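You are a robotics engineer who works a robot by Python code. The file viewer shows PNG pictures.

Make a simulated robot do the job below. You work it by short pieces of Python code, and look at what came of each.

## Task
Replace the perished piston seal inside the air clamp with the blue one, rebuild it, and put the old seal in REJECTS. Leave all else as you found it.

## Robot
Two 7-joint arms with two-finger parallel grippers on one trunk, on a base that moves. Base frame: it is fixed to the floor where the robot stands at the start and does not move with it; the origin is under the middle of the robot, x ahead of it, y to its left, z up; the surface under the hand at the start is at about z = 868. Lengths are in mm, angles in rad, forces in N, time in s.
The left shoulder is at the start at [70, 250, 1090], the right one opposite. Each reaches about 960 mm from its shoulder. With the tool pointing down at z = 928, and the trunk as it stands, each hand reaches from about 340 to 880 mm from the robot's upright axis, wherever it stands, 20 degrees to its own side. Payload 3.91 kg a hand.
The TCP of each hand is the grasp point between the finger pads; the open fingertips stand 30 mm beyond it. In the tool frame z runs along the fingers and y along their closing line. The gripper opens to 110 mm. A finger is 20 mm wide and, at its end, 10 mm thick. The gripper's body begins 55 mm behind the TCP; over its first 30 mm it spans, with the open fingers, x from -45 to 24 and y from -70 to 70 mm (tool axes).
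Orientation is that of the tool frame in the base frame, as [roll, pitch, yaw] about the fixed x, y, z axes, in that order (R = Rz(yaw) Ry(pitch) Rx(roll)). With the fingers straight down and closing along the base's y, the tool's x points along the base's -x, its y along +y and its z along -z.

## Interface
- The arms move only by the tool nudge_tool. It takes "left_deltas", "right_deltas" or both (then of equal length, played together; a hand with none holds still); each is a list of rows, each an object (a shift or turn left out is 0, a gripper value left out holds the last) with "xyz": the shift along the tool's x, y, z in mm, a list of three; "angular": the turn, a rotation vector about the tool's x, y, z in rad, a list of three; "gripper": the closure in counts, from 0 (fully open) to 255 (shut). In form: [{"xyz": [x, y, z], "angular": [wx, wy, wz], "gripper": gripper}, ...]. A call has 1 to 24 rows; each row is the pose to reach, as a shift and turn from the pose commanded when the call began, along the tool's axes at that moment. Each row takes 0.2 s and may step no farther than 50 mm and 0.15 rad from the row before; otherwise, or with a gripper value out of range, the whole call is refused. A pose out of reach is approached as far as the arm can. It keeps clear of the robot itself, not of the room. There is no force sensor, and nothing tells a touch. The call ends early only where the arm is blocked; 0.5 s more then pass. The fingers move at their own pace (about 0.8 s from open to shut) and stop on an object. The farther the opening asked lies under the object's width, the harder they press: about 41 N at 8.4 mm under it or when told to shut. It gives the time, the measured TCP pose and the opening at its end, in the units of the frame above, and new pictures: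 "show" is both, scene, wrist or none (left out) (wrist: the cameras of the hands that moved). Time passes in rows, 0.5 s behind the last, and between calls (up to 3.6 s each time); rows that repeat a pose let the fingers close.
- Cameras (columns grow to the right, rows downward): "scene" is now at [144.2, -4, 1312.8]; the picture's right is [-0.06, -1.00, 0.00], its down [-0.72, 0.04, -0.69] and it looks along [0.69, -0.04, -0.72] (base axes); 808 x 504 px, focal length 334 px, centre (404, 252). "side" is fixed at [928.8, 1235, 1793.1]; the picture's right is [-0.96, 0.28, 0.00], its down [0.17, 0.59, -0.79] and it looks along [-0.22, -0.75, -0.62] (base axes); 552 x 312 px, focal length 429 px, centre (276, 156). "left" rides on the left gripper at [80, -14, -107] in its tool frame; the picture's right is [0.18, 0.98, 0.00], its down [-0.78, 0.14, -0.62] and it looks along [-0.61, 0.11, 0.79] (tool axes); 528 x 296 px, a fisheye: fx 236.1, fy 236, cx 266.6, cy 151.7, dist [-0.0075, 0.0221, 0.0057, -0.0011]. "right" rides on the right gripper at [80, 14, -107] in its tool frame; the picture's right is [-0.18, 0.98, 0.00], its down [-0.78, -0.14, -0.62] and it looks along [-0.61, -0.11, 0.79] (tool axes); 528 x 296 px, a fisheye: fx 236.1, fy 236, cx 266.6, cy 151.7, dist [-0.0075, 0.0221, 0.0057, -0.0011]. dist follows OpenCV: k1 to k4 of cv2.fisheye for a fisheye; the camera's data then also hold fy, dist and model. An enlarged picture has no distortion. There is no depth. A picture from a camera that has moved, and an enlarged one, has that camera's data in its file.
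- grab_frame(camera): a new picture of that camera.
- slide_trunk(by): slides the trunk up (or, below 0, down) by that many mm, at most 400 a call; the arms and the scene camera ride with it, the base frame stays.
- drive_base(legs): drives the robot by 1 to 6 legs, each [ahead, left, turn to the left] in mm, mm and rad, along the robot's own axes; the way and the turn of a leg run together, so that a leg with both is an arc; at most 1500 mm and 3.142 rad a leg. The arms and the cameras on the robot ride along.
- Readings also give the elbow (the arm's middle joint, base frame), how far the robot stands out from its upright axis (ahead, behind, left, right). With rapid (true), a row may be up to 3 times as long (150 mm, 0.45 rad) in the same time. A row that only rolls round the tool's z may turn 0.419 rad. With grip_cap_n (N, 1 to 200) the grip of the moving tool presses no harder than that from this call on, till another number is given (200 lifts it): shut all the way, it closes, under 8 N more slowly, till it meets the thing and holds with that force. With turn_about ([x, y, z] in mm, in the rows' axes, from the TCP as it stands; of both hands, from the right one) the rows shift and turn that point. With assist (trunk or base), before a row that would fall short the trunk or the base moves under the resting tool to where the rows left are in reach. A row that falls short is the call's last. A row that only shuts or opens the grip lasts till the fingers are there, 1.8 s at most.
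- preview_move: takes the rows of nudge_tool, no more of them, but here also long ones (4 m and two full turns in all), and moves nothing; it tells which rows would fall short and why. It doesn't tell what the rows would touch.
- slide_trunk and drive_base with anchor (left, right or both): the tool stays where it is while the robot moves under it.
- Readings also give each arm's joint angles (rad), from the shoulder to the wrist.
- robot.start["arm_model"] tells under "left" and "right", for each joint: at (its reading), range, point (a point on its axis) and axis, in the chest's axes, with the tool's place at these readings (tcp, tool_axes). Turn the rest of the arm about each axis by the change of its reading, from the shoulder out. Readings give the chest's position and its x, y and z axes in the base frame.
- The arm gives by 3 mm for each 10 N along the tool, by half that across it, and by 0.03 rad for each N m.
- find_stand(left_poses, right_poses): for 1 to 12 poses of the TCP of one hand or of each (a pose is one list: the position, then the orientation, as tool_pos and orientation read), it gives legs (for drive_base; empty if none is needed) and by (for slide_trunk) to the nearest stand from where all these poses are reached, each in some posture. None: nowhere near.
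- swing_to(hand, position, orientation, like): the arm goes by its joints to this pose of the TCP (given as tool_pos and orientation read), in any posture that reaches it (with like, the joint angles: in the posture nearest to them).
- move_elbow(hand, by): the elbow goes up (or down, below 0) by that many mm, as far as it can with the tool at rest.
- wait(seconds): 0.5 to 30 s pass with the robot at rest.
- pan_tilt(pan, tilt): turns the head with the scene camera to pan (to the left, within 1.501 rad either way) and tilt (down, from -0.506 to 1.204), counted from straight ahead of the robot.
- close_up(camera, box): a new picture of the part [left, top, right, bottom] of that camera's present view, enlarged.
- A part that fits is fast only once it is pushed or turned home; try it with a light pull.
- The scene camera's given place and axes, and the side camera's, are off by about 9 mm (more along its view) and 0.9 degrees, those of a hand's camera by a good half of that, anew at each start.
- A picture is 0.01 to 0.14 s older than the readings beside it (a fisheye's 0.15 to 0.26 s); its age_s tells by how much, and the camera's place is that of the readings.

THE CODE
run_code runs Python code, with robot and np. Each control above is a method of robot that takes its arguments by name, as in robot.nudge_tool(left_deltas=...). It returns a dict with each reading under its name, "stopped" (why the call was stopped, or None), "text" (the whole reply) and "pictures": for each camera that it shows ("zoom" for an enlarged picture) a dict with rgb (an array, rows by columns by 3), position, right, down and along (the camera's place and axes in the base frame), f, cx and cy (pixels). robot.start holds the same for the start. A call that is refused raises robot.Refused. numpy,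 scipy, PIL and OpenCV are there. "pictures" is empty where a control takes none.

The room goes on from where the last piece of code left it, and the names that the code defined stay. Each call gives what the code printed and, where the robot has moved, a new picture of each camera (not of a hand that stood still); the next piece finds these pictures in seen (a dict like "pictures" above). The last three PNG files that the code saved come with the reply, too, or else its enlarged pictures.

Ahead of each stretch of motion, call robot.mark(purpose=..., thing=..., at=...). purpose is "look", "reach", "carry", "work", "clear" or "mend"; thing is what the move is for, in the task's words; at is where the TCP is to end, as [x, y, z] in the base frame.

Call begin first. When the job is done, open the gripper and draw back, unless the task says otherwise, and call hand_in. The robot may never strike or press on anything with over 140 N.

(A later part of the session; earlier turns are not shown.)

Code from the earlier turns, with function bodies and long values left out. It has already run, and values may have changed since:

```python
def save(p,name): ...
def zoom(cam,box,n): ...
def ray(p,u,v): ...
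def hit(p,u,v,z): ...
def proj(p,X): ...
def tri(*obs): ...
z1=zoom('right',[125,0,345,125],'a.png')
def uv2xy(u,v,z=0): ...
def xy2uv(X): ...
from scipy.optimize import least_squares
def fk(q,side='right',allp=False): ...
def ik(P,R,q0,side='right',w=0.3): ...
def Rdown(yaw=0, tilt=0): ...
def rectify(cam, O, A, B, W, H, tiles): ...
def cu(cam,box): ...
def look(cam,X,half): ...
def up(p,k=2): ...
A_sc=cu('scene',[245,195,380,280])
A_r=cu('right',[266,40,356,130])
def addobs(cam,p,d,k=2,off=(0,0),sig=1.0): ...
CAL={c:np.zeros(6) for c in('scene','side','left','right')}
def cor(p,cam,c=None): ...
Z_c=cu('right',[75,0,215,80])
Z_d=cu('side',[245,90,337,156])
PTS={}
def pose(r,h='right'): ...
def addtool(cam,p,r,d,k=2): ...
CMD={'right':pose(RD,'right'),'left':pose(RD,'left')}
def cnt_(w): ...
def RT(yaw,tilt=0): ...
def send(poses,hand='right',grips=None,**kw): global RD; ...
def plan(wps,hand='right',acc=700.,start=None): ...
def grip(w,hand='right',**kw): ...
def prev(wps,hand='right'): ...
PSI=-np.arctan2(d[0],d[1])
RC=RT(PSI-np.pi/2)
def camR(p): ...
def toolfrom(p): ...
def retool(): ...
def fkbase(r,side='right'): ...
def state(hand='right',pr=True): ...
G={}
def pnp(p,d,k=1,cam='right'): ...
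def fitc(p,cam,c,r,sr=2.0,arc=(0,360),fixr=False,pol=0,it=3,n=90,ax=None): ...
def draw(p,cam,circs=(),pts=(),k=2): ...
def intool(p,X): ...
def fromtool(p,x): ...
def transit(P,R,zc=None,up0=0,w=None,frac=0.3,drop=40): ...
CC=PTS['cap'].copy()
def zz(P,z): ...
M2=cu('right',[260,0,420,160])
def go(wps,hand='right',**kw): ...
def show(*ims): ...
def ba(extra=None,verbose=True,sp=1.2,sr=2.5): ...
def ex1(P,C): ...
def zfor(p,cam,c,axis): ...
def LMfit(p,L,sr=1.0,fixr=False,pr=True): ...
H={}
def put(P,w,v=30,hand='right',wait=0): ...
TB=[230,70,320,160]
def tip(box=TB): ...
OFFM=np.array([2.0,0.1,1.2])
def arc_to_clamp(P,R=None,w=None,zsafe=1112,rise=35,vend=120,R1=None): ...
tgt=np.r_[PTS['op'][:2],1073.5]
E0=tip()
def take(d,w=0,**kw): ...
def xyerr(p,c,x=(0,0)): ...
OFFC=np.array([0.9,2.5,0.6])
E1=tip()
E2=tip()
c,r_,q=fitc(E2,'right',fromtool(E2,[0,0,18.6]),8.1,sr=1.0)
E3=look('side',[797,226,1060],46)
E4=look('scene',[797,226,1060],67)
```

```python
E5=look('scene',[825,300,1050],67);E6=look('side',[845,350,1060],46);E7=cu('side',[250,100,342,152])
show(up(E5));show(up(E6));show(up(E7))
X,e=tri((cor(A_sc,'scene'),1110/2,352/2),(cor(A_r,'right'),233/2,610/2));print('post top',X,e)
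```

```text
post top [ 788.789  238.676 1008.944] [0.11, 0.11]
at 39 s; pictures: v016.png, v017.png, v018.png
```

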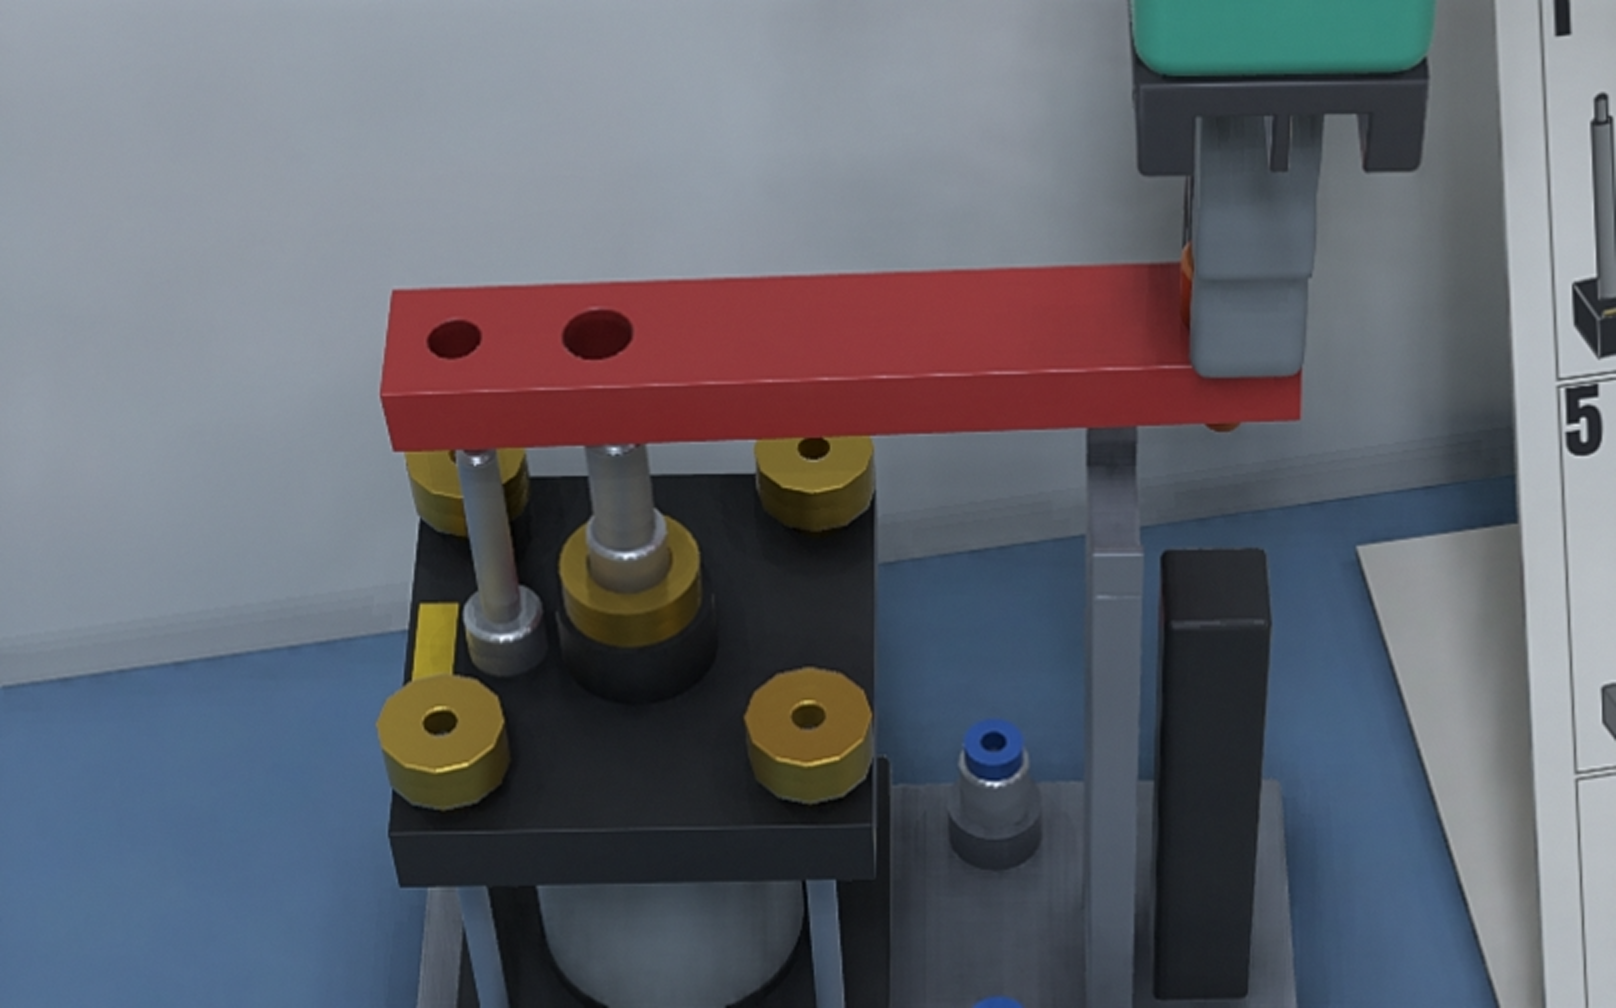

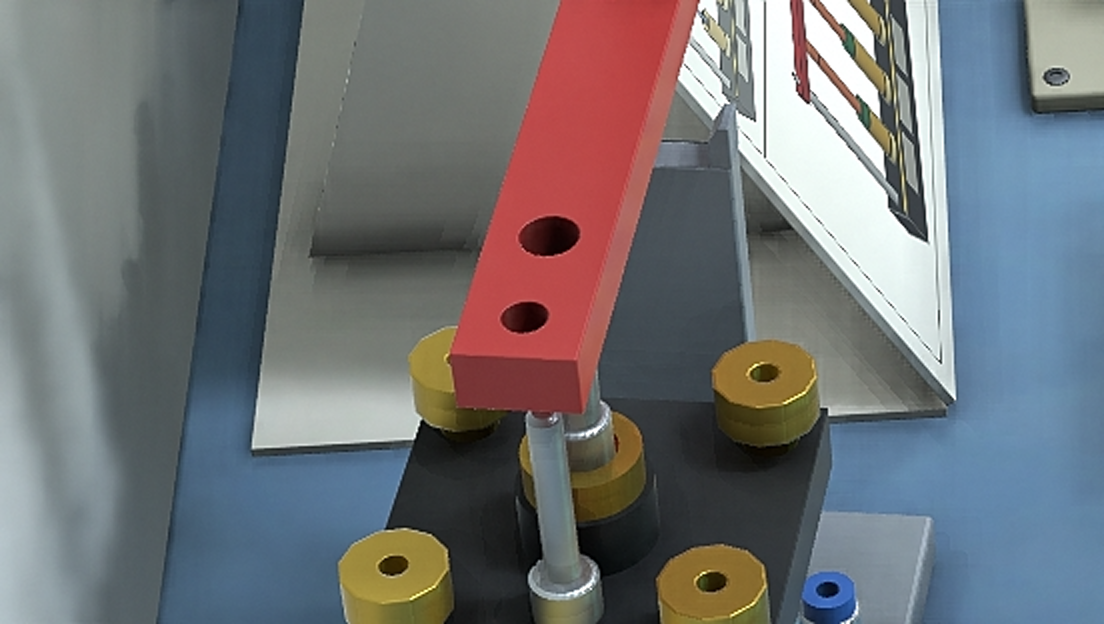

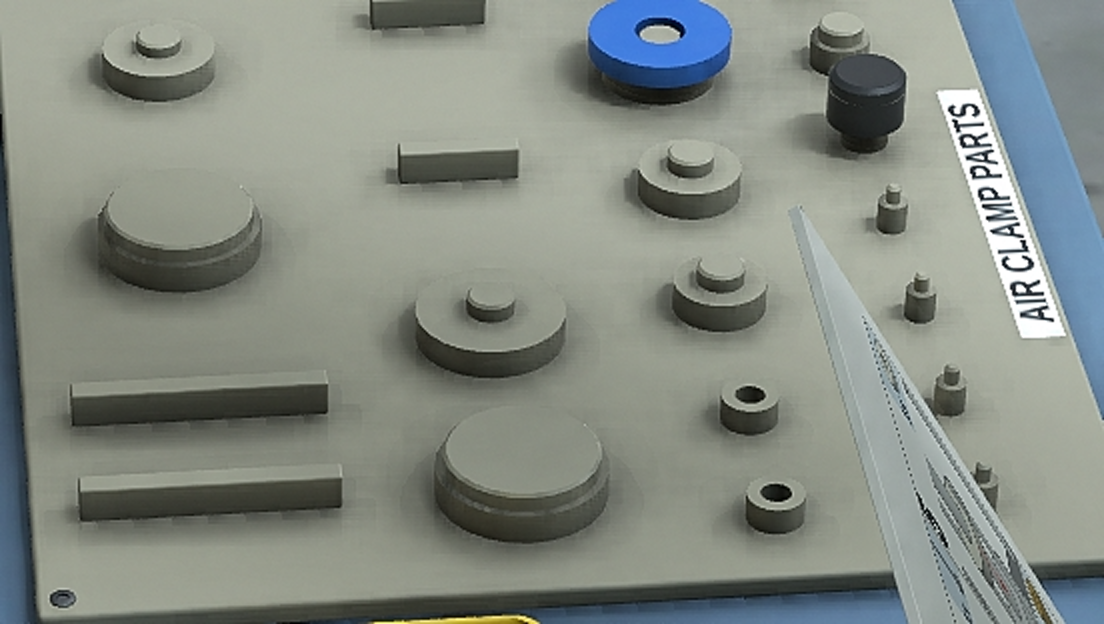

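```python
def pnpc(p,cam,d,k=2,sp=1.5,sr=3):
    """picture with its pose refitted to known points (already corrected: use without cor)"""
    X=np.array([PTS[n] for n in d]);uv=(np.array(list(d.values()),float)+.5)/k-.5
    def f(x): return np.r_[((proj(cor(p,cam,CAL[cam]+x),X)-uv)/0.5).ravel(),x[:3]/sp,x[3:]/sr]
    s=least_squares(f,np.zeros(6));print('pnp',s.x.round(1),'rms px',(0.5*np.sqrt((s.fun[:-6]**2).mean())).round(2))
    return cor(p,cam,CAL[cam]+s.x)
def h2(U): return (U+.5)/2-.5
e5=pnpc(E5,'scene',dict(nFL=(440,721),nFR=(808,714),nBR=(813,447),tFL=(389,832),tFR=(874,823)))
e6=pnpc(E6,'side',dict(nFL=(710,581),nFR=(763,372),nBL=(394,565)))
def T2(*o): 
    X,e=tri(*[(p,h2(u),h2(v)) for p,u,v in o]);return X,e
def toclamp(X): d=np.array(X)-np.r_[CC[:2],0];return np.array([d[0]*np.cos(PSI)+d[1]*np.sin(PSI),-d[0]*np.sin(PSI)+d[1]*np.cos(PSI),d[2]])
def fromclamp(a,b,z): return np.array([CC[0]+a*np.cos(PSI)-b*np.sin(PSI),CC[1]+a*np.sin(PSI)+b*np.cos(PSI),z])
CC=np.mean([PTS[n] for n in('nFL','nFR','nBL','nBR')],0);d=PTS['nFL']+PTS['nBL']-PTS['nFR']-PTS['nBR'];print(CC,-np.arctan2(d[0],d[1]),PSI)
for n in ('cap','gp','op','lFL','lBL','lFR','lBR','nFL','nBR','tFL','tFR','tBL','tbFL','fit','bFL','bFR','bBR'): print(n,toclamp(PTS[n]).round(1))
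for n,o in dict(lFL=[(e5,381,393),(e6,577,361)],lBL=[(e5,393,290),(e6,451,354)],h1=[(e5,454,339),(e6,524,317)],h2=[(e5,598,334),(e6,549,235)]).items():
    X,e=T2(*o);print(n,toclamp(X).round(1),e)
print('lever thick', [ (z,(proj(e5,fromclamp(-14,40,z))*2+.5).round(0)) for z in (1079,1063,1060)])
zd=cor(Z_d,'side');m2=cor(M2,'right');zc=cor(Z_c,'right');z1c=cor(z1,'right');e7=cor(E7,'side')
# rails: middle of each end's top edge
for n,o in dict(r1a=[(zd,573,207),(zc,475,408),(z1c,477,457)],r1b=[(zd,479,211),(zc,504,502),(z1c,487,561)],r2a=[(zd,546,89),(zc,289,430),(z1c,240,450)],r2b=[(zd,456,92),(zc,324,524),(z1c,263,552)],
   p1a=[(e7,342,468),(zc,867,546),(z1c,871,646)],p1b=[(e7,80,484),(zc,912,707),(z1c,852,796)],p2a=[(e7,327,374),(zc,778,556),(z1c,767,643),(m2,433,427)],p2b=[(e7,72,389),(zc,826,715),(z1c,758,795),(m2,807,296)]).items():
    X,e=T2(*o);PTS[n]=X;print(n,X.round(1),xy2uv(X).round(1),e)
```

```text
pnp [-0.2  0.9 -0.6 -0.8  0.5 -0.2] rms px 0.44
pnp [ 0.4 -0.2 -0.9 -0.1  0.1 -0.1] rms px 0.52
[ 839.862  336.586 1009.535] -0.3672477280682239 -0.36697224787900745
cap [  -0.1   -0.6 1058.4]
gp [  -0.    26.6 1048.5]
op [   0.1 -118.3 1054.5]
lFL [ -13.7   39.7 1040.7]
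lBL [  13.9   39.7 1040.8]
lFR [ -13.5 -132.2 1040.6]
lBR [  13.9 -132.  1040.7]
nFL [ -36.2   36.  1009.6]
nBR [  36.   -36.1 1009.5]
tFL [-47.7  47.6 989. ]
tFR [-47.7 -47.8 988.9]
tBL [ 47.8  47.8 989. ]
tbFL [-47.7  47.9 971.8]
fit [-39.  -72.1 907.4]
bFL [-54.5  59.1 872.4]
bFR [ -54.2 -139.6  872.5]
bBR [  54.3 -139.9  872.4]
lFL [ -12.6   40.5 1076.6] [0.37, 0.37]
lBL [  14.8   40.4 1076.6] [0.19, 0.19]
h1 [   1.2   27.7 1077.1] [0.01, 0.01]
h2 [   1.     0.6 1078.1] [0.03, 0.03]
lever thick [(1079, array([[381., 391.]])), (1063, array([[392., 451.]])), (1060, array([[394., 462.]]))]
r1a [ 455.3 -140.   880.2] [474.4 -43.  880.2] [0.95, 1.61, 1.11]
r1b [ 493.5 -150.6  881.2] [514.  -45.4 881.2] [1.03, 1.95, 1.13]
r2a [ 435.3 -237.8  879. ] [ 475.  -142.8  879. ] [0.9, 1.49, 1.06]
r2b [ 473.3 -249.8  879.2] [ 514.7 -146.7  879.2] [0.81, 2.23, 1.54]
p1a [563.8  18.1 879.6] [547.9 134.1 879.6] [0.49, 0.36, 0.63]
p1b [641.7   2.5 879.8] [627.4 134.9 879.8] [0.51, 0.92, 1.02]
p2a [553.8 -30.3 879.7] [548.1  84.7 879.7] [1.01, 0.65, 0.84, 0.74]
p2b [631.3 -47.  880. ] [627.4  84.4 880. ] [0.76, 1.68, 1.06, 0.97]
at 39 s; pictures: none, as the robot has not moved
```

```python
RM=RT(-0.2036-np.pi/2)
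def arc_to_mat(P,R=None,up0=15,drop=45,v=235,vend=140,frac=0.3):
    A=CMD['right'][0];P=np.array(P,float);R=CMD['right'][1] if R is None else R
    return [dict(P=np.r_[A[:2]+(P[:2]-A[:2])*frac,A[2]+up0],b=110,v=v),dict(P=P+[0,0,drop],R=R,b=drop*0.8,v=v),dict(P=P,v=vend)]
tgt=uv2xy(495,-165,931)
robot.mark(purpose="carry",thing="red lever with its orange pin to the rails on the mat",at=list(tgt))
wp=arc_to_mat(tgt-OFFM+[0,0,14],RM,up0=25,v=210,vend=100)
wp=[dict(P=CMD['right'][0]+[0,0,14],b=12,v=100)]+wp
go(wp);state()
E8=look('side',uv2xy(495,-100,895),46);E9=cu('right',[190,0,350,160])
show(up(E8));show(draw(E9,'right',pts=[PTS[n] for n in('r1a','r1b','r2a','r2b','hBlue','hW')]))
```

```text
t 43.3 rows 18 meas [ 449.2 -262.3  944.7] m-c [0.9 1.5 0.9] rot mrad [0. 1. 1.] w 16.5 q [ 1.06  1.56 -1.83  1.42 -1.43  0.81 -1.68] 
   cam-tool [ 448.9 -262.6  946. ] cam-c [0.7 1.2 2.2] rot [1. 1. 3.]
at 43 s; pictures: scene, right, side, v019.png, v020.png
```

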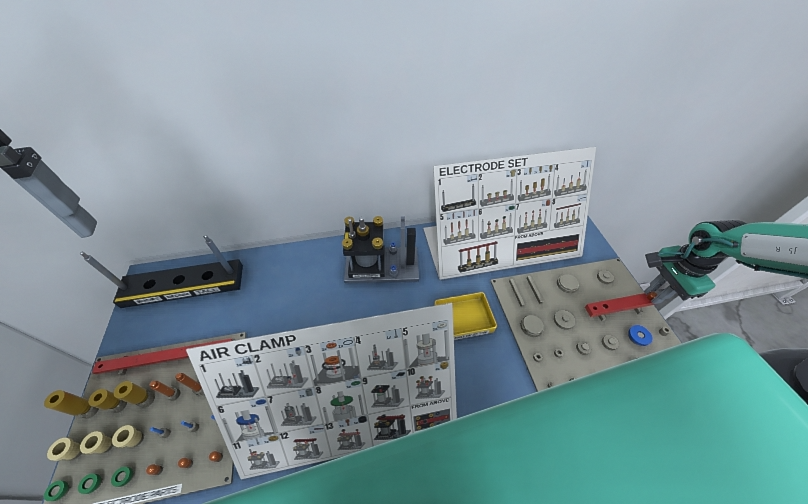

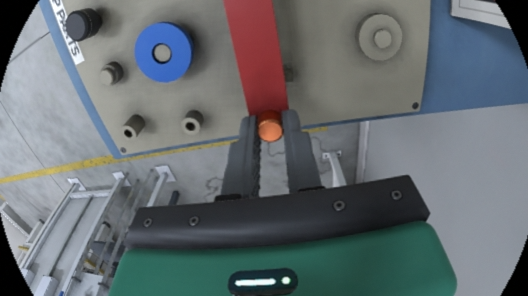

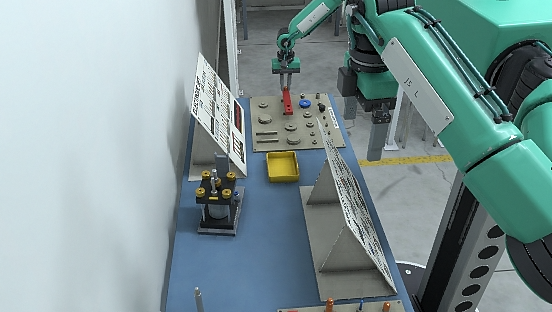

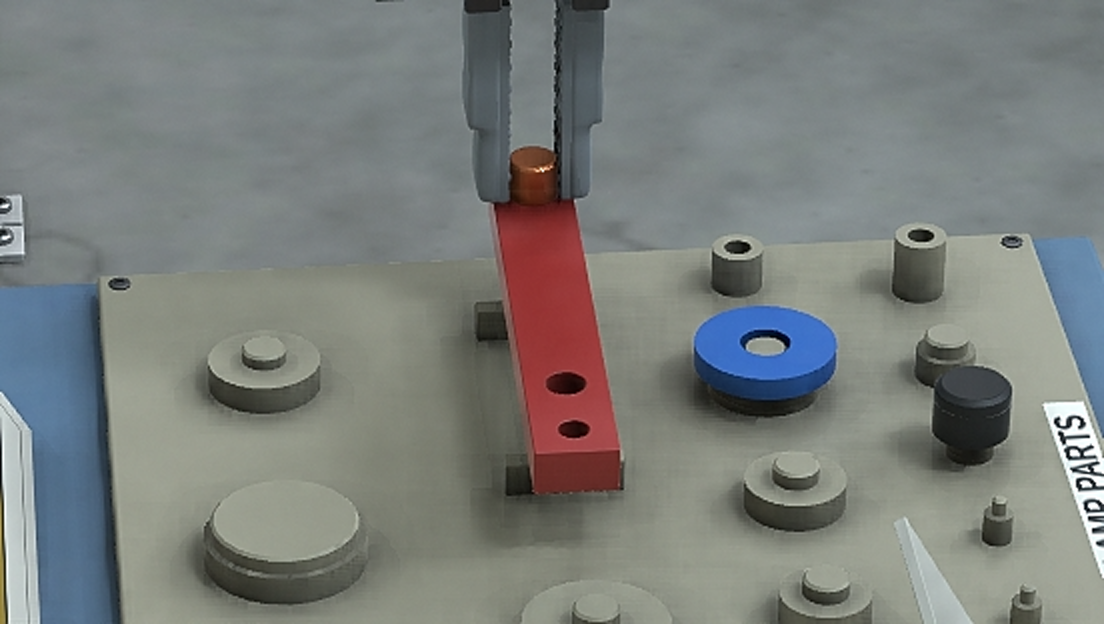

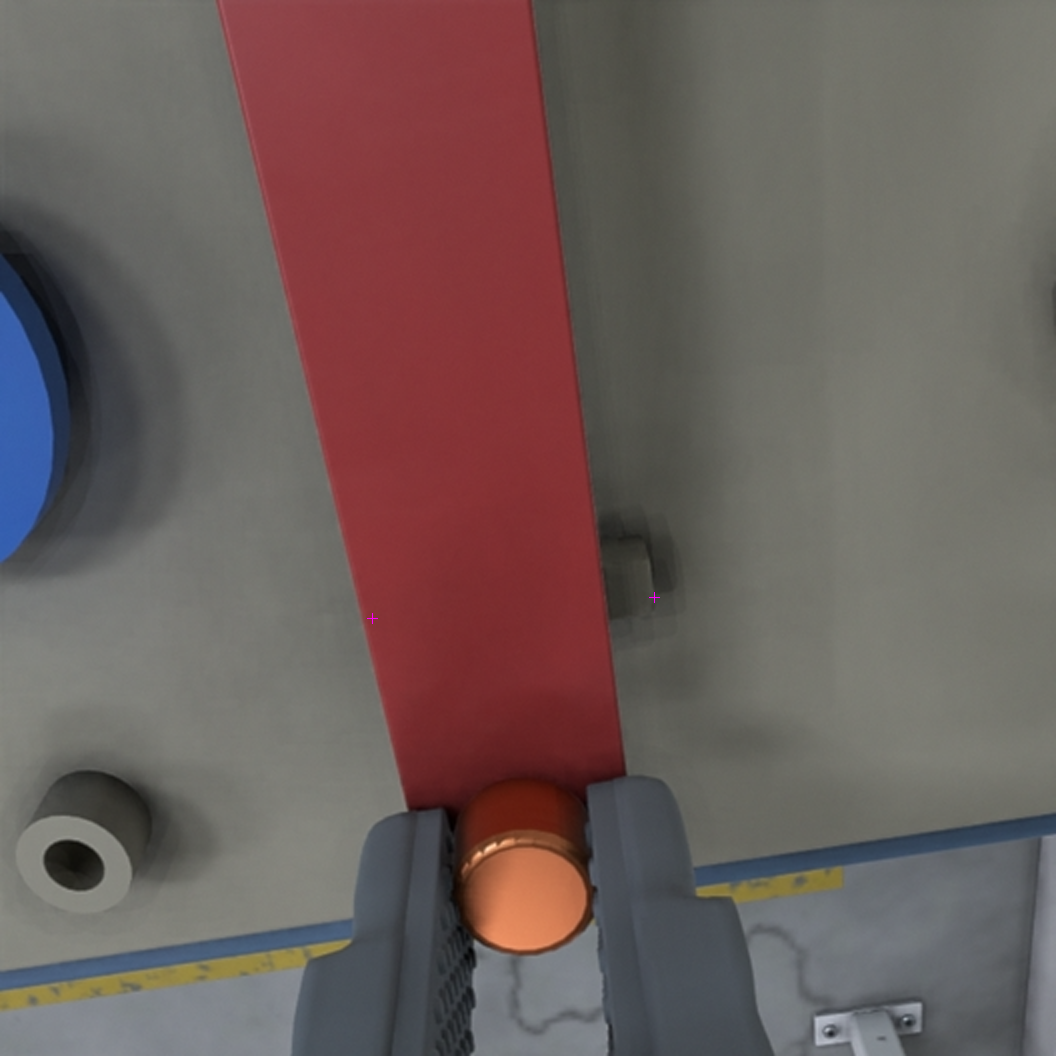

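```python
go([dict(P=CMD['right'][0]+[0,0,-14.8],v=35)]);state();H['lever_pin']=CMD['right']
E1=tip()
robot.mark(purpose="clear",thing="red lever",at=list(CMD['right'][0]))
grip(40);E2=tip()
E8=look('side',uv2xy(495,-100,895),46);E9=look('scene',uv2xy(495,-100,895),67)
show(E1['rgb'],E2['rgb']);show(up(E8));show(up(E9))
```

```text
t 44.2 rows 3 meas [ 448.7 -263.7  930.1] m-c [0.4 0.1 1.1] rot mrad [3. 1. 3.] w 16.5 q [ 1.03  1.53 -1.84  1.38 -1.4   0.78 -1.7 ] 
   cam-tool [ 449.6 -263.4  931.5] cam-c [1.3 0.4 2.5] rot [5. 1. 5.]
t 44.8 rows 1 meas [ 449.5 -263.1  929.9] m-c [1.2 0.7 0.9] rot mrad [4. 3. 3.] w 40.5 q [ 1.03  1.53 -1.84  1.38 -1.4   0.78 -1.7 ]
at 45 s; pictures: scene, right, side, v021.png, v022.png, v023.png
```

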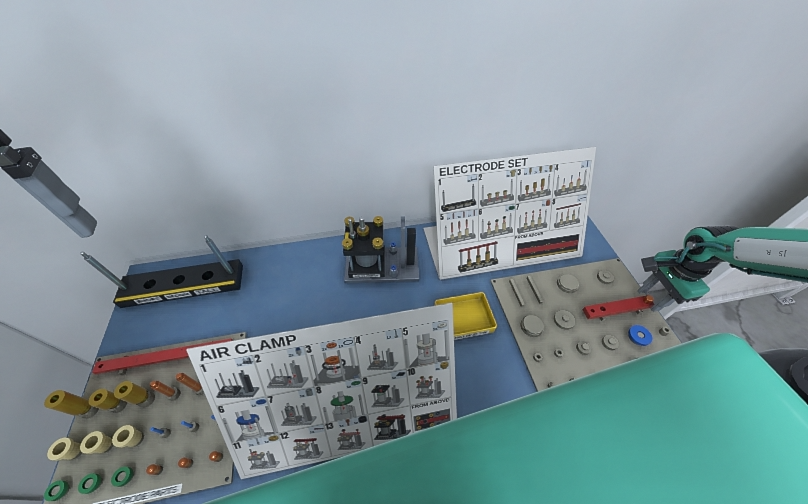

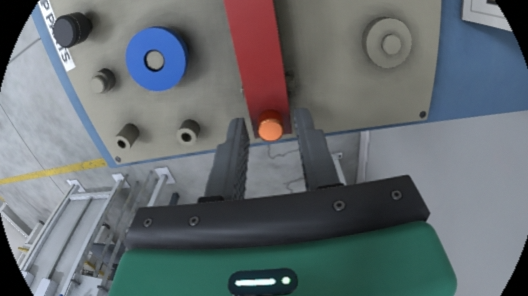

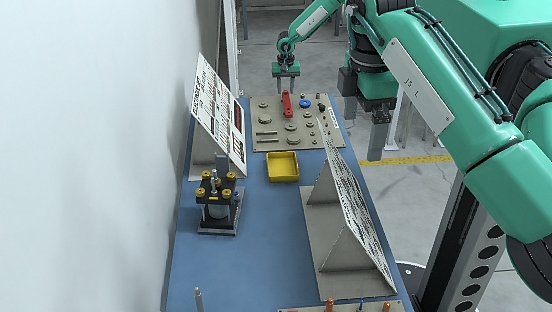

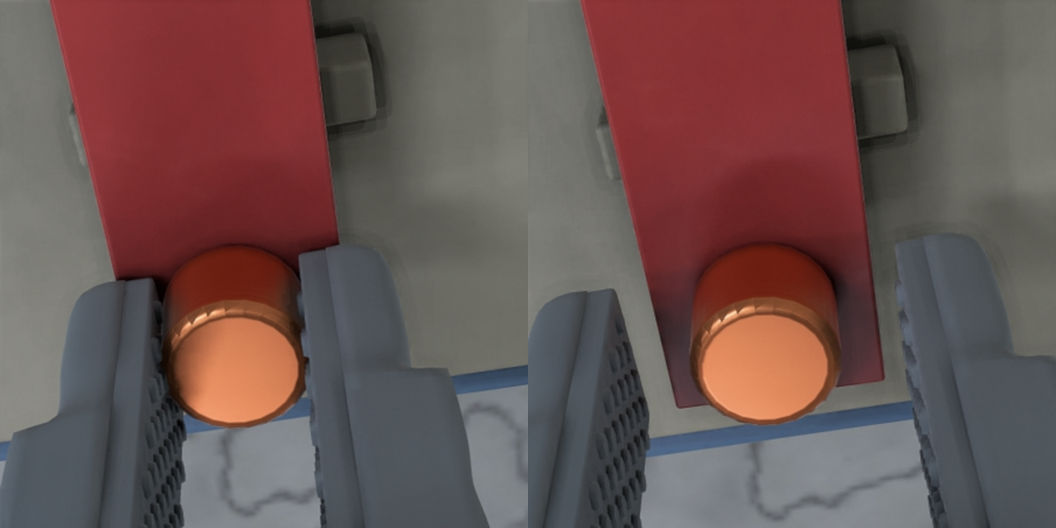

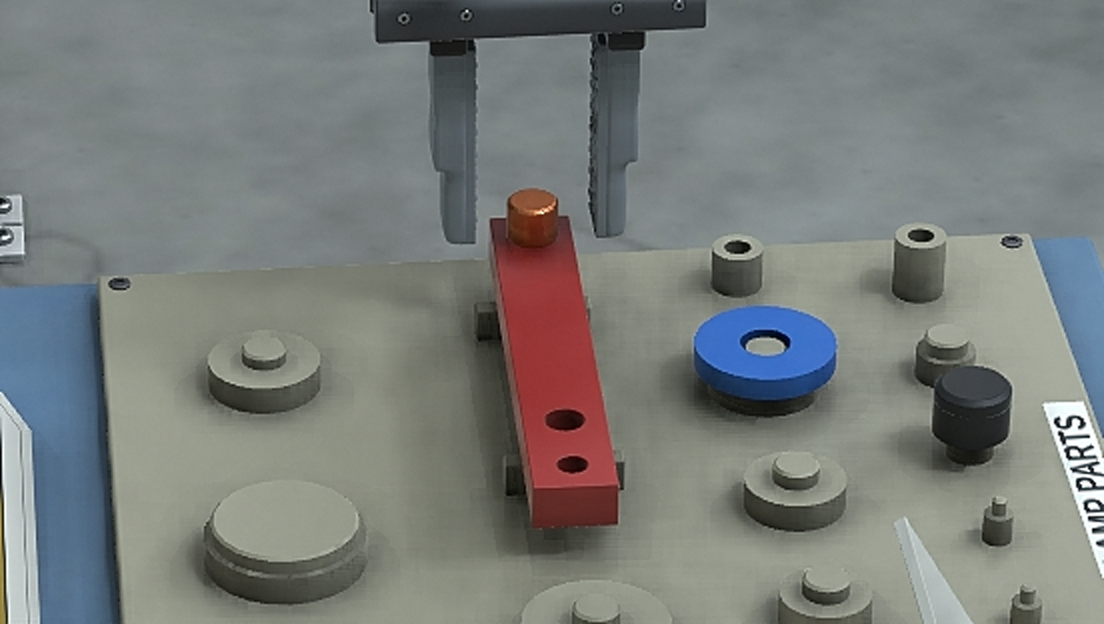

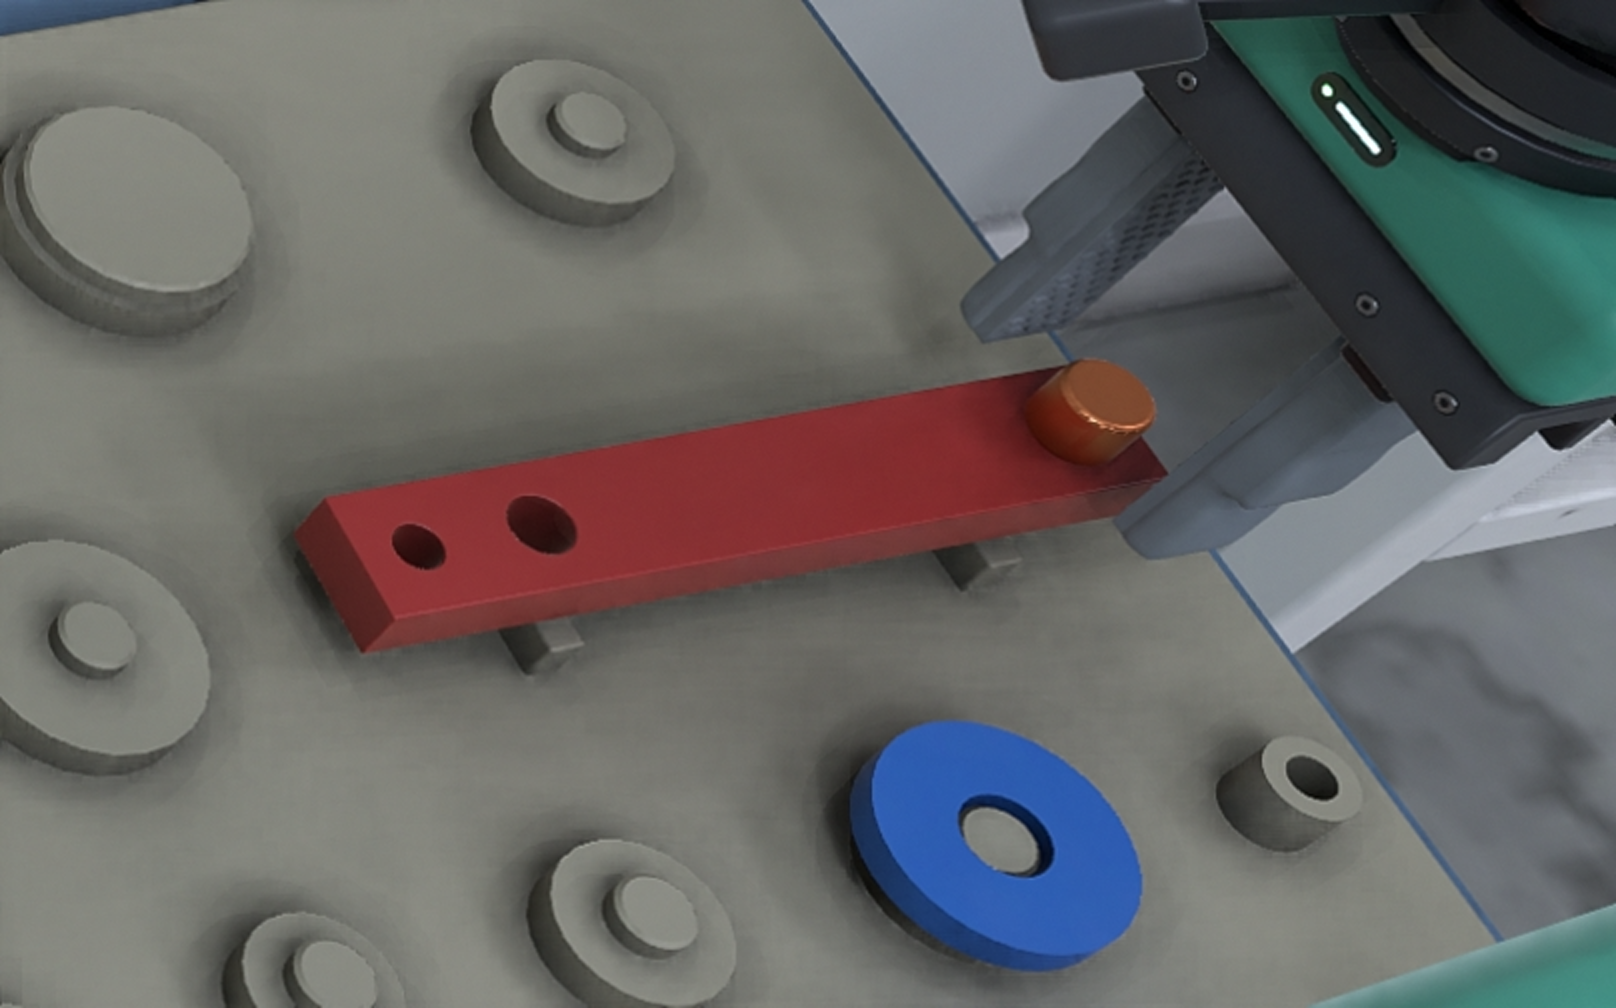

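```python
def zat(p,a,b,V,U=None):
    zs=np.arange(860,1100,0.1);X=np.array([fromclamp(a,b,z) for z in zs]);uv=proj(p,X)*2+.5
    return zs[np.abs(uv[:,1]-V).argmin()].round(1)
sc=np.linalg.norm(proj(e5,fromclamp(0,1,1010))-proj(e5,fromclamp(0,0,1010)))*2;print('px/mm',sc,'gland d',141/sc,'boss',156/sc,'rod',82/sc,'rod tip',63/sc,'nut',129/sc,'nut hole',35/sc,'pin',40/sc,'collar',76/sc)
print('gland top',zat(e5,-13,0,617),'gland bottom',zat(e5,-13,0,643),'boss base',zat(e5,-15,0,697),'rod shoulder',zat(e5,-7,0,563))
print('nut top',zat(e5,-48.3,36,779),'nut head bottom',zat(e5,-48.3,36,807))
E5b=look('scene',fromclamp(0,0,1010),67);E6b=look('side',fromclamp(0,0,1000),46)
show(up(E5b));show(up(E6b))
```

```text
px/mm 4.977380240162067 gland d 28.328155213516283 boss 31.34178874686908 rod 16.47452998232862 rod tip 12.657260840081744 nut 25.917248386834046 nut hole 7.031811577823191 pin 8.03635608894079 collar 15.2690765689875
gland top 1012.9 gland bottom 1004.9 boss base 990.4 rod shoulder 1022.2
nut top 1006.5 nut head bottom 997.7
at 45 s; pictures: v024.png, v025.png
```

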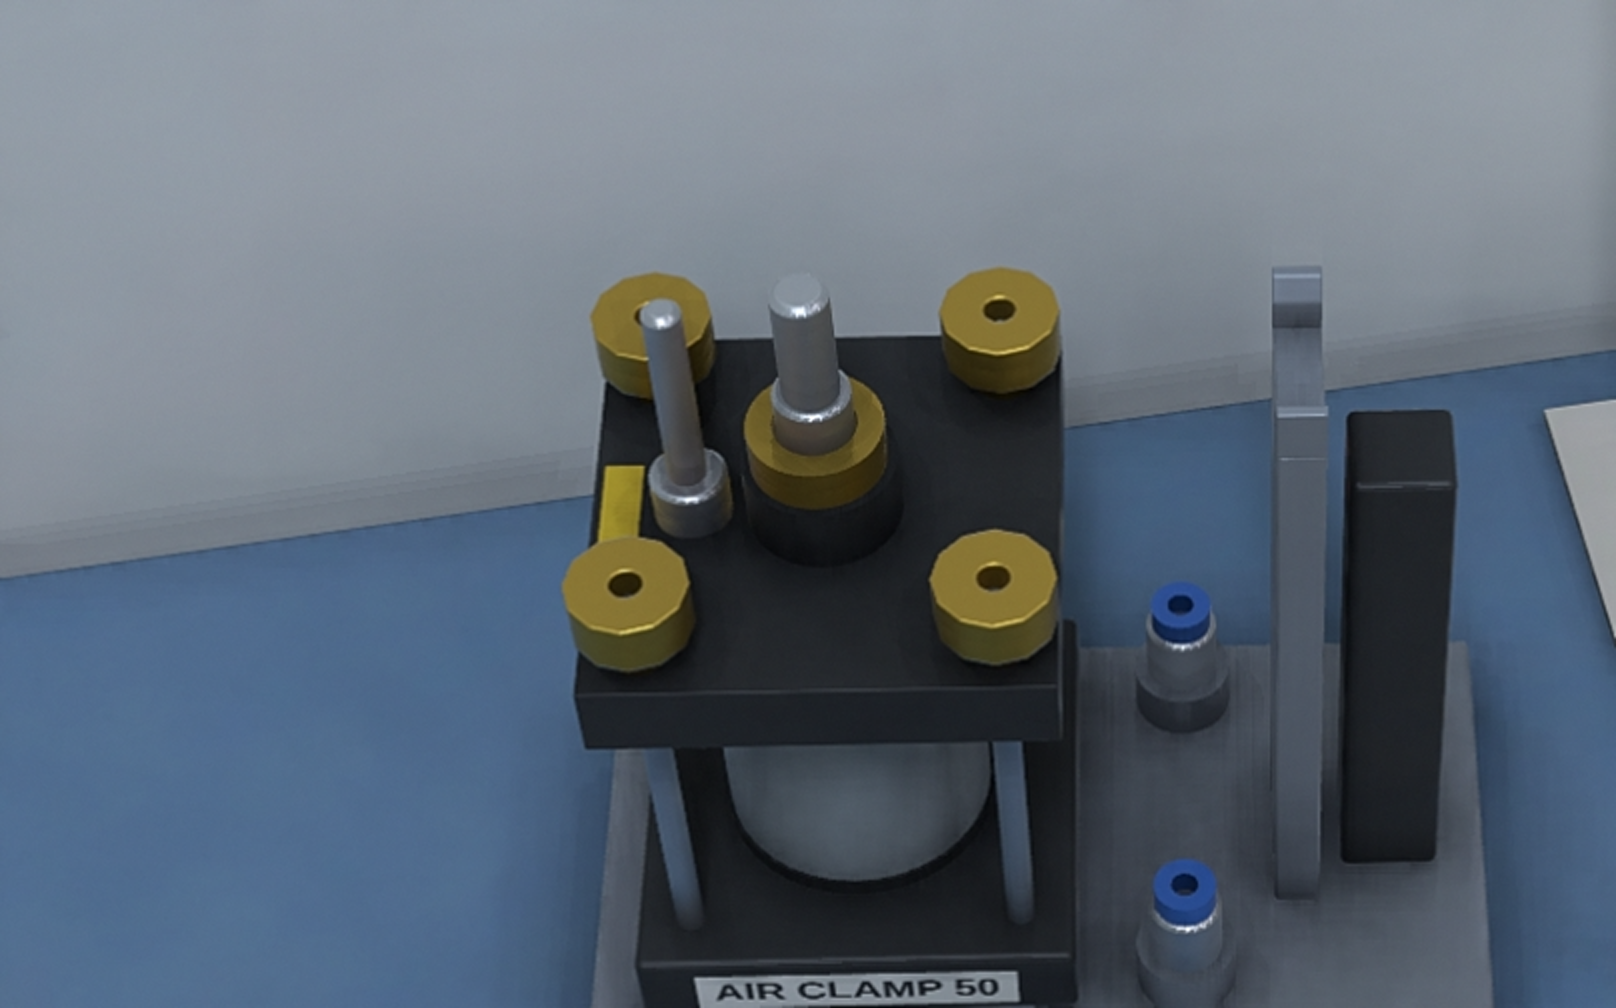

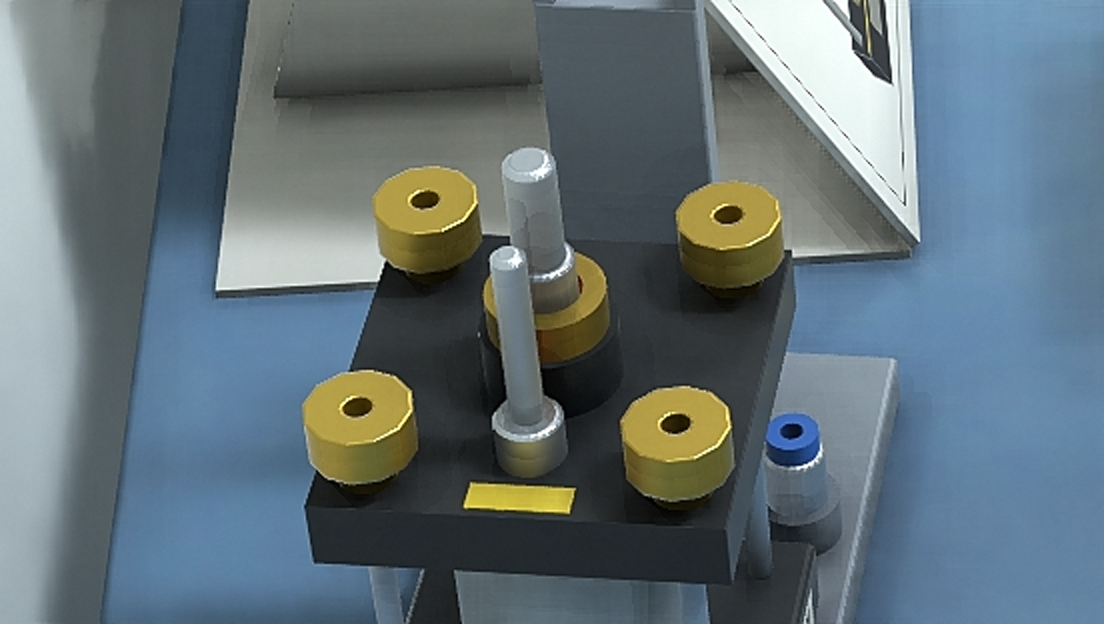

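```python
e5b=pnpc(E5b,'scene',dict(nFL=(625,583),nFR=(993,576),nBR=(999,309),tFL=(574,694),tFR=(1059,685)))
e6b=pnpc(E6b,'side',dict(nFL=(675,423),nFR=(728,214),nBL=(357,406),nBR=(425,199)))
X,e=T2((e5b,799,291),(e6b,529,162));PTS['rod']=X;print('rod top',toclamp(X),e)
def zfit(p,U,V,a,b):
    zs=np.arange(860,1100,0.1);uv=proj(p,np.array([fromclamp(a,b,z) for z in zs]))*2+.5
    return zs[np.linalg.norm(uv-[U,V],axis=1).argmin()].round(1)
print('gland top',zat(e5b,-14,0,481),zat(e6b,0,14,336),'bottom',zat(e5b,-14,0,506),zat(e6b,0,14,361),'boss base',zat(e5b,-15.8,0,560),'shoulder',zat(e5b,-8,0,427))
tgt=fromclamp(0,0,1036.5)
robot.mark(purpose="reach",thing="brass gland on the top plate",at=list(tgt))
go(arc_to_clamp(tgt-OFFC,RC,w=46,zsafe=1105));state()
E0=tip();c,r_,q=fitc(E0,'right',fromclamp(0,0,1014),14,sr=2.0);print(intool(E0,c),r_,q)
K1=cu('right',[190,10,350,170])
show(draw(E0,'right',[(c,r_)]));show(draw(K1,'right',pts=[PTS[n] for n in('nFL','nBL','gp','rod')]))
```

```text
pnp [-0.1  0.7 -0.3 -0.7  0.4 -1. ] rms px 0.41
pnp [ 0.3 -0.1 -0.3  0.1 -0.1 -1.7] rms px 0.25
rod top [   0.136   -0.26  1052.901] [0.04, 0.04]
gland top 1013.4 1013.4 bottom 1005.8 1005.8 boss base 991.1 shoulder 1022.7
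t 50.2 rows 21 meas [ 840.   335.1 1036.1] m-c [1.  1.  0.2] rot mrad [-1.  1.  1.] w 46.5 q [ 1.3   0.35 -1.6   1.27 -1.79  1.38 -0.38] 
   cam-tool [ 839.9  333.5 1037.2] cam-c [ 1.  -0.6  1.3] rot [2. 1. 3.]
[ 0.919 -1.229 23.228] 14.065770223261582 0.9333333333333333
at 50 s; pictures: scene, right, side, v026.png, v027.png
```

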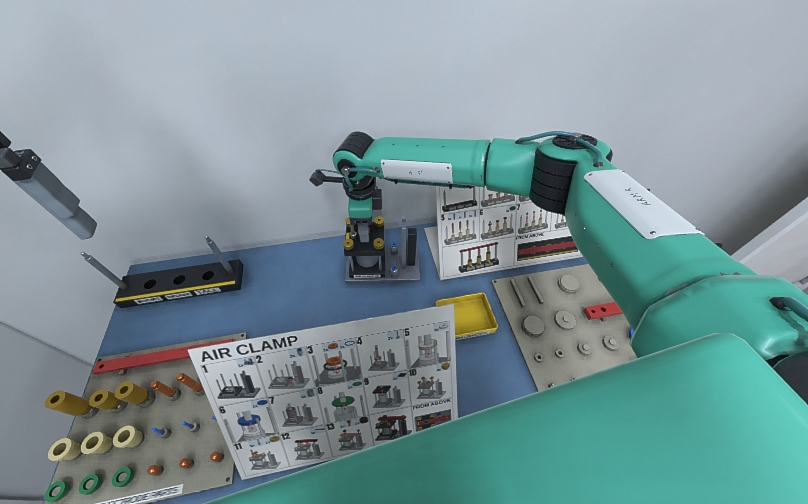

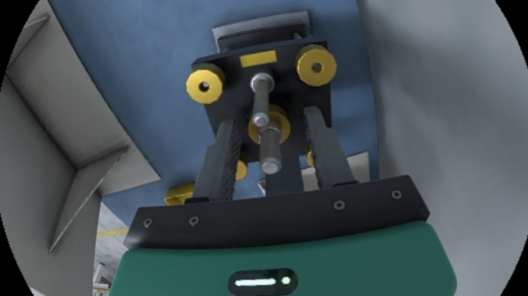

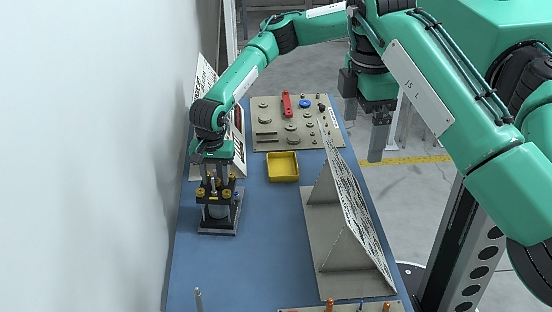

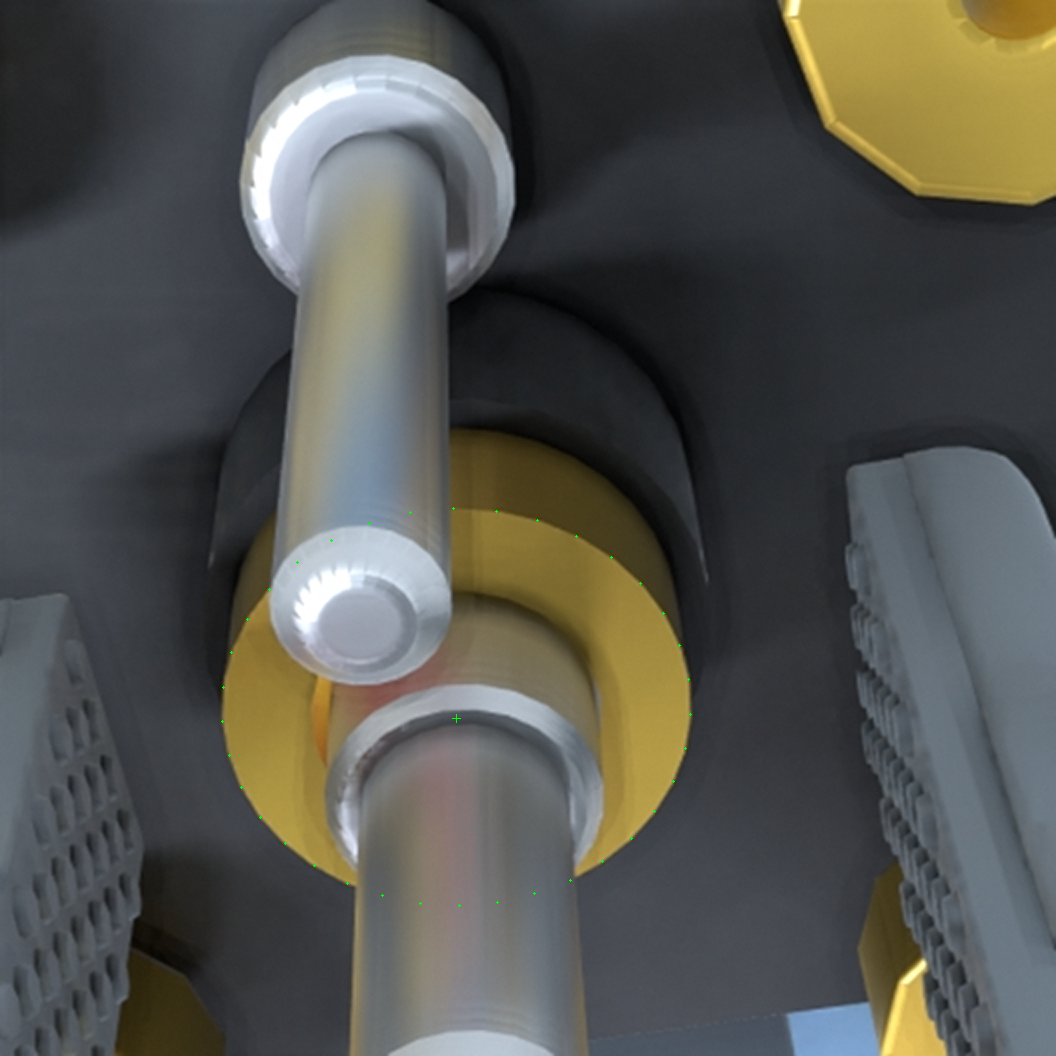

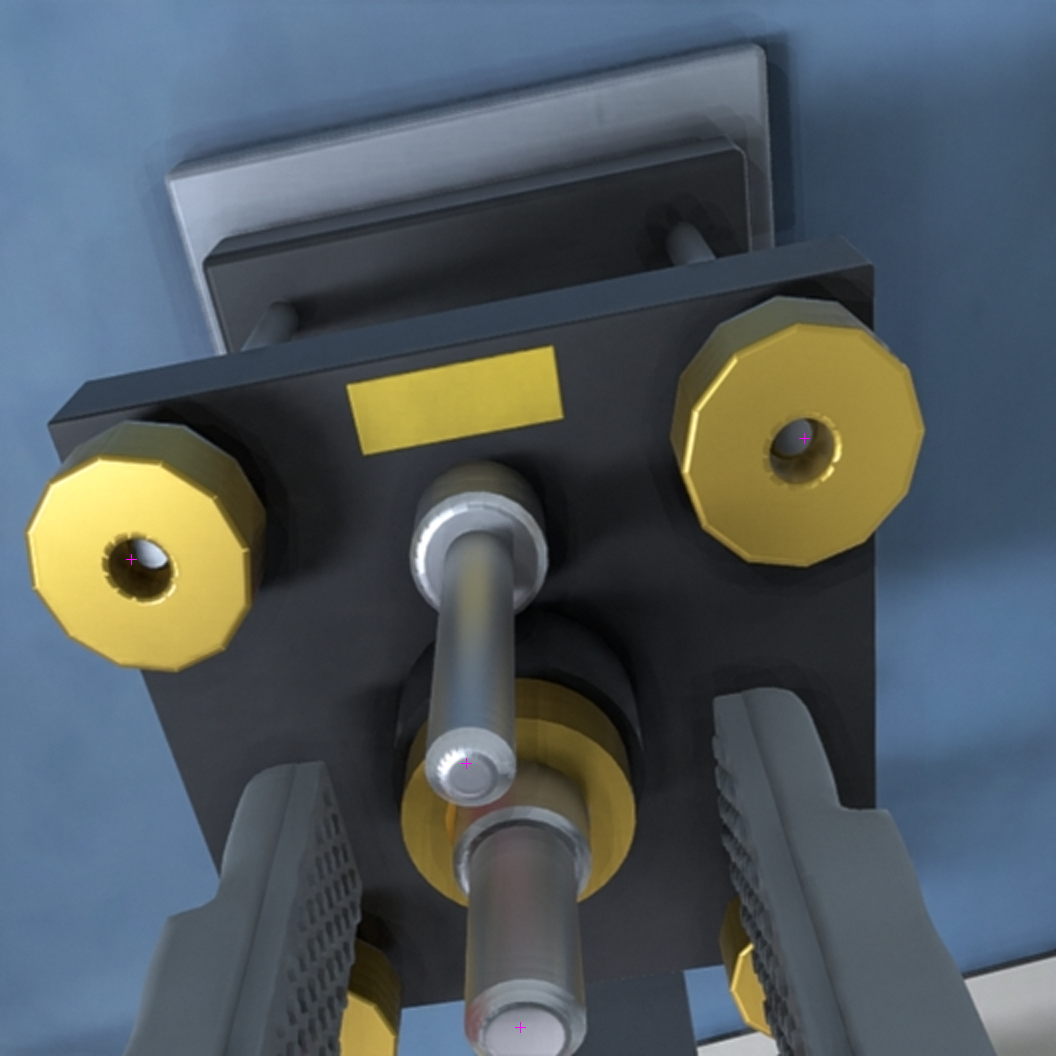

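```python
addobs('right',K1,dict(nFL=(141,568),nBL=(804,450),gp=(468,775),rod=(524,1031),tFL=(49,425),tBL=(873,264),tbFL=(87,381),bFL=(167,182)))
addobs('scene',E5b,dict(nFL=(625,583),nFR=(993,576),nBR=(999,309),tFL=(574,694),tFR=(1059,685),rod=(799,291),gp=(661,313),fit=(1184,884),fit2=(1180,604)))
addobs('side',E6b,dict(nFL=(675,423),nFR=(728,214),nBL=(357,406),nBR=(425,199),rod=(529,162),gp=(508,257),fit=(792,430)))
ba(ex1)
CC=np.mean([PTS[n] for n in('nFL','nFR','nBL','nBR')],0);print(CC)
for n in ('rod','gp','op','lFL','nFL','nBR','tFL','tFR','tBL','tbFL','fit','bFL'): print(n,toclamp(PTS[n]).round(1))
for n in ['fing','sBL','hCap','hN4','hW','hBlue','hGl','hG','hD1','hD2']: print(n,PTS[n].round(1))
```

```text
('scene', {}, 0.44, array([-0.3,  0.1,  0. ]), array([-0.3,  1. ,  0.6]))
('side', {'lFL': (-2.4, -0.1)}, 0.75, array([ 0., -0., -0.]), array([-0., -0., -0.]))
('side', {'bFL': (-1.1, -1.8)}, 0.67, array([ 0., -0., -0.]), array([-0., -0., -0.]))
('right', {}, 0.63, array([0.8, 0.2, 0.5]), array([ 0.9, -0.3, -0.7]))
('right', {}, 0.58, array([ 0.5, -0.4, -0.2]), array([-0.7, -0.6, -0.3]))
('scene', {'lFR': (3.8, -1.8)}, 1.85, array([ 0.4, -0. ,  0.1]), array([ 0.1, -0.5, -0.7]))
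('scene', {'lFR': (-1.7, 3.3), 'tFR': (4.1, -7.8)}, 2.4, array([ 0.3,  0.1, -0.7]), array([ 0.5, -0. , -0.8]))
('scene', {}, 0.99, array([-0.3,  0.1,  0. ]), array([-0.3,  1. ,  0.6]))
('scene', {'hD1': (2.0, -0.0)}, 0.67, array([-0.3,  0.1,  0. ]), array([-0.3,  1. ,  0.6]))
('right', {}, 0.61, array([0.8, 0.2, 0.5]), array([ 0.9, -0.3, -0.7]))
('side', {}, 0.36, array([ 0., -0., -0.]), array([-0., -0., -0.]))
('scene', {}, 0.37, array([ 0.3,  0.2, -0.1]), array([ 0.6, -0.1,  0.3]))
('right', {}, 0.52, array([ 0.8,  2.1, -1.5]), array([1. , 0.5, 0.8]))
('scene', {}, 0.28, array([-0.4,  0. ,  0.1]), array([0. , 0.9, 0.4]))
('right', {}, 0.23, array([-0. , -0. ,  0.8]), array([-2.1, -1.2, -2.3]))
('right', {}, 0.52, array([-0. , -0. ,  0.8]), array([-2.1, -1.2, -2.3]))
('right', {}, 0.46, array([-0.3, -1.4,  0. ]), array([-1. , -0.2, -1.1]))
('right', {}, 0.69, array([-0.3, -1.4,  0. ]), array([-1. , -0.2, -1.1]))
('right', {}, 0.95, array([-0.9, -1.3, -0.1]), array([-0.9, -1.2,  0.3]))
('right', {}, 0.33, array([-0.8, -0.1, -0.1]), array([0.2, 0.7, 0.5]))
('right', {}, 0.5, array([0.5, 0.8, 0.7]), array([ 2. ,  0.1, -0.9]))
('scene', {}, 0.43, array([-0.4,  0.2,  0.1]), array([-0. ,  1.2,  0. ]))
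('side', {}, 0.37, array([ 0., -0., -0.]), array([-0., -0., -0.]))
[array([0.2, 0.5]), array([-0.1,  0.9]), array([-0. ,  0.5]), array([ 0.5, -0.9]), array([1. , 0.2]), array([-1.1, -0.7]), array([-1.3, -0.9]), array([ 0.1, -0.9]), array([-0.7, -0.8]), array([-0.7, -1.1]), array([-0.7, -1.5])]
scene [ -1.406   3.964  -2.224  -8.391   0.659 -12.786] sd [1.2 1.4 1.1 2.2 1.9 1.6]
side [-0.74   1.025  3.469  5.022  0.876  6.575] sd [2.3 1.9 2.5 1.4 1.6 1.7]
left [-0. -0. -0. -0. -0.  0.] sd [3.5 3.5 3.5 6.  6.  6. ]
right [-2.643 -1.833 -5.215  1.107  0.877 -2.082] sd [0.3 0.4 0.7 2.  1.8 1.1]
[ 839.822  336.325 1009.448]
rod [   0.2   -0.2 1052.7]
gp [  -0.1   26.6 1048.4]
op [  -0.  -118.3 1054.5]
lFL [ -13.7   39.7 1040.7]
nFL [ -36.1   36.  1009.5]
nBR [  35.9  -36.1 1009.4]
tFL [-47.8  47.6 989.1]
tFR [-47.8 -47.9 989. ]
tBL [ 47.7  47.9 989.1]
tbFL [-47.6  48.  971.7]
fit [-39.1 -72.  907.5]
bFL [-54.5  58.9 872.5]
fing [ 9.6  0.5 30. ]
sBL [657.8  41.4 868.1]
hCap [ 338.1 -127.7  885.3]
hN4 [348.1 -77.  882. ]
hW [ 404.2 -115.1  883.2]
hBlue [ 389.6 -187.4  884.9]
hGl [ 326.7 -177.   884.8]
hG [493.1 -54.  883.5]
hD1 [ 573.9 -131.6  883. ]
hD2 [510.6  30.  884.7]
at 50 s; pictures: none, as the robot has not moved
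```

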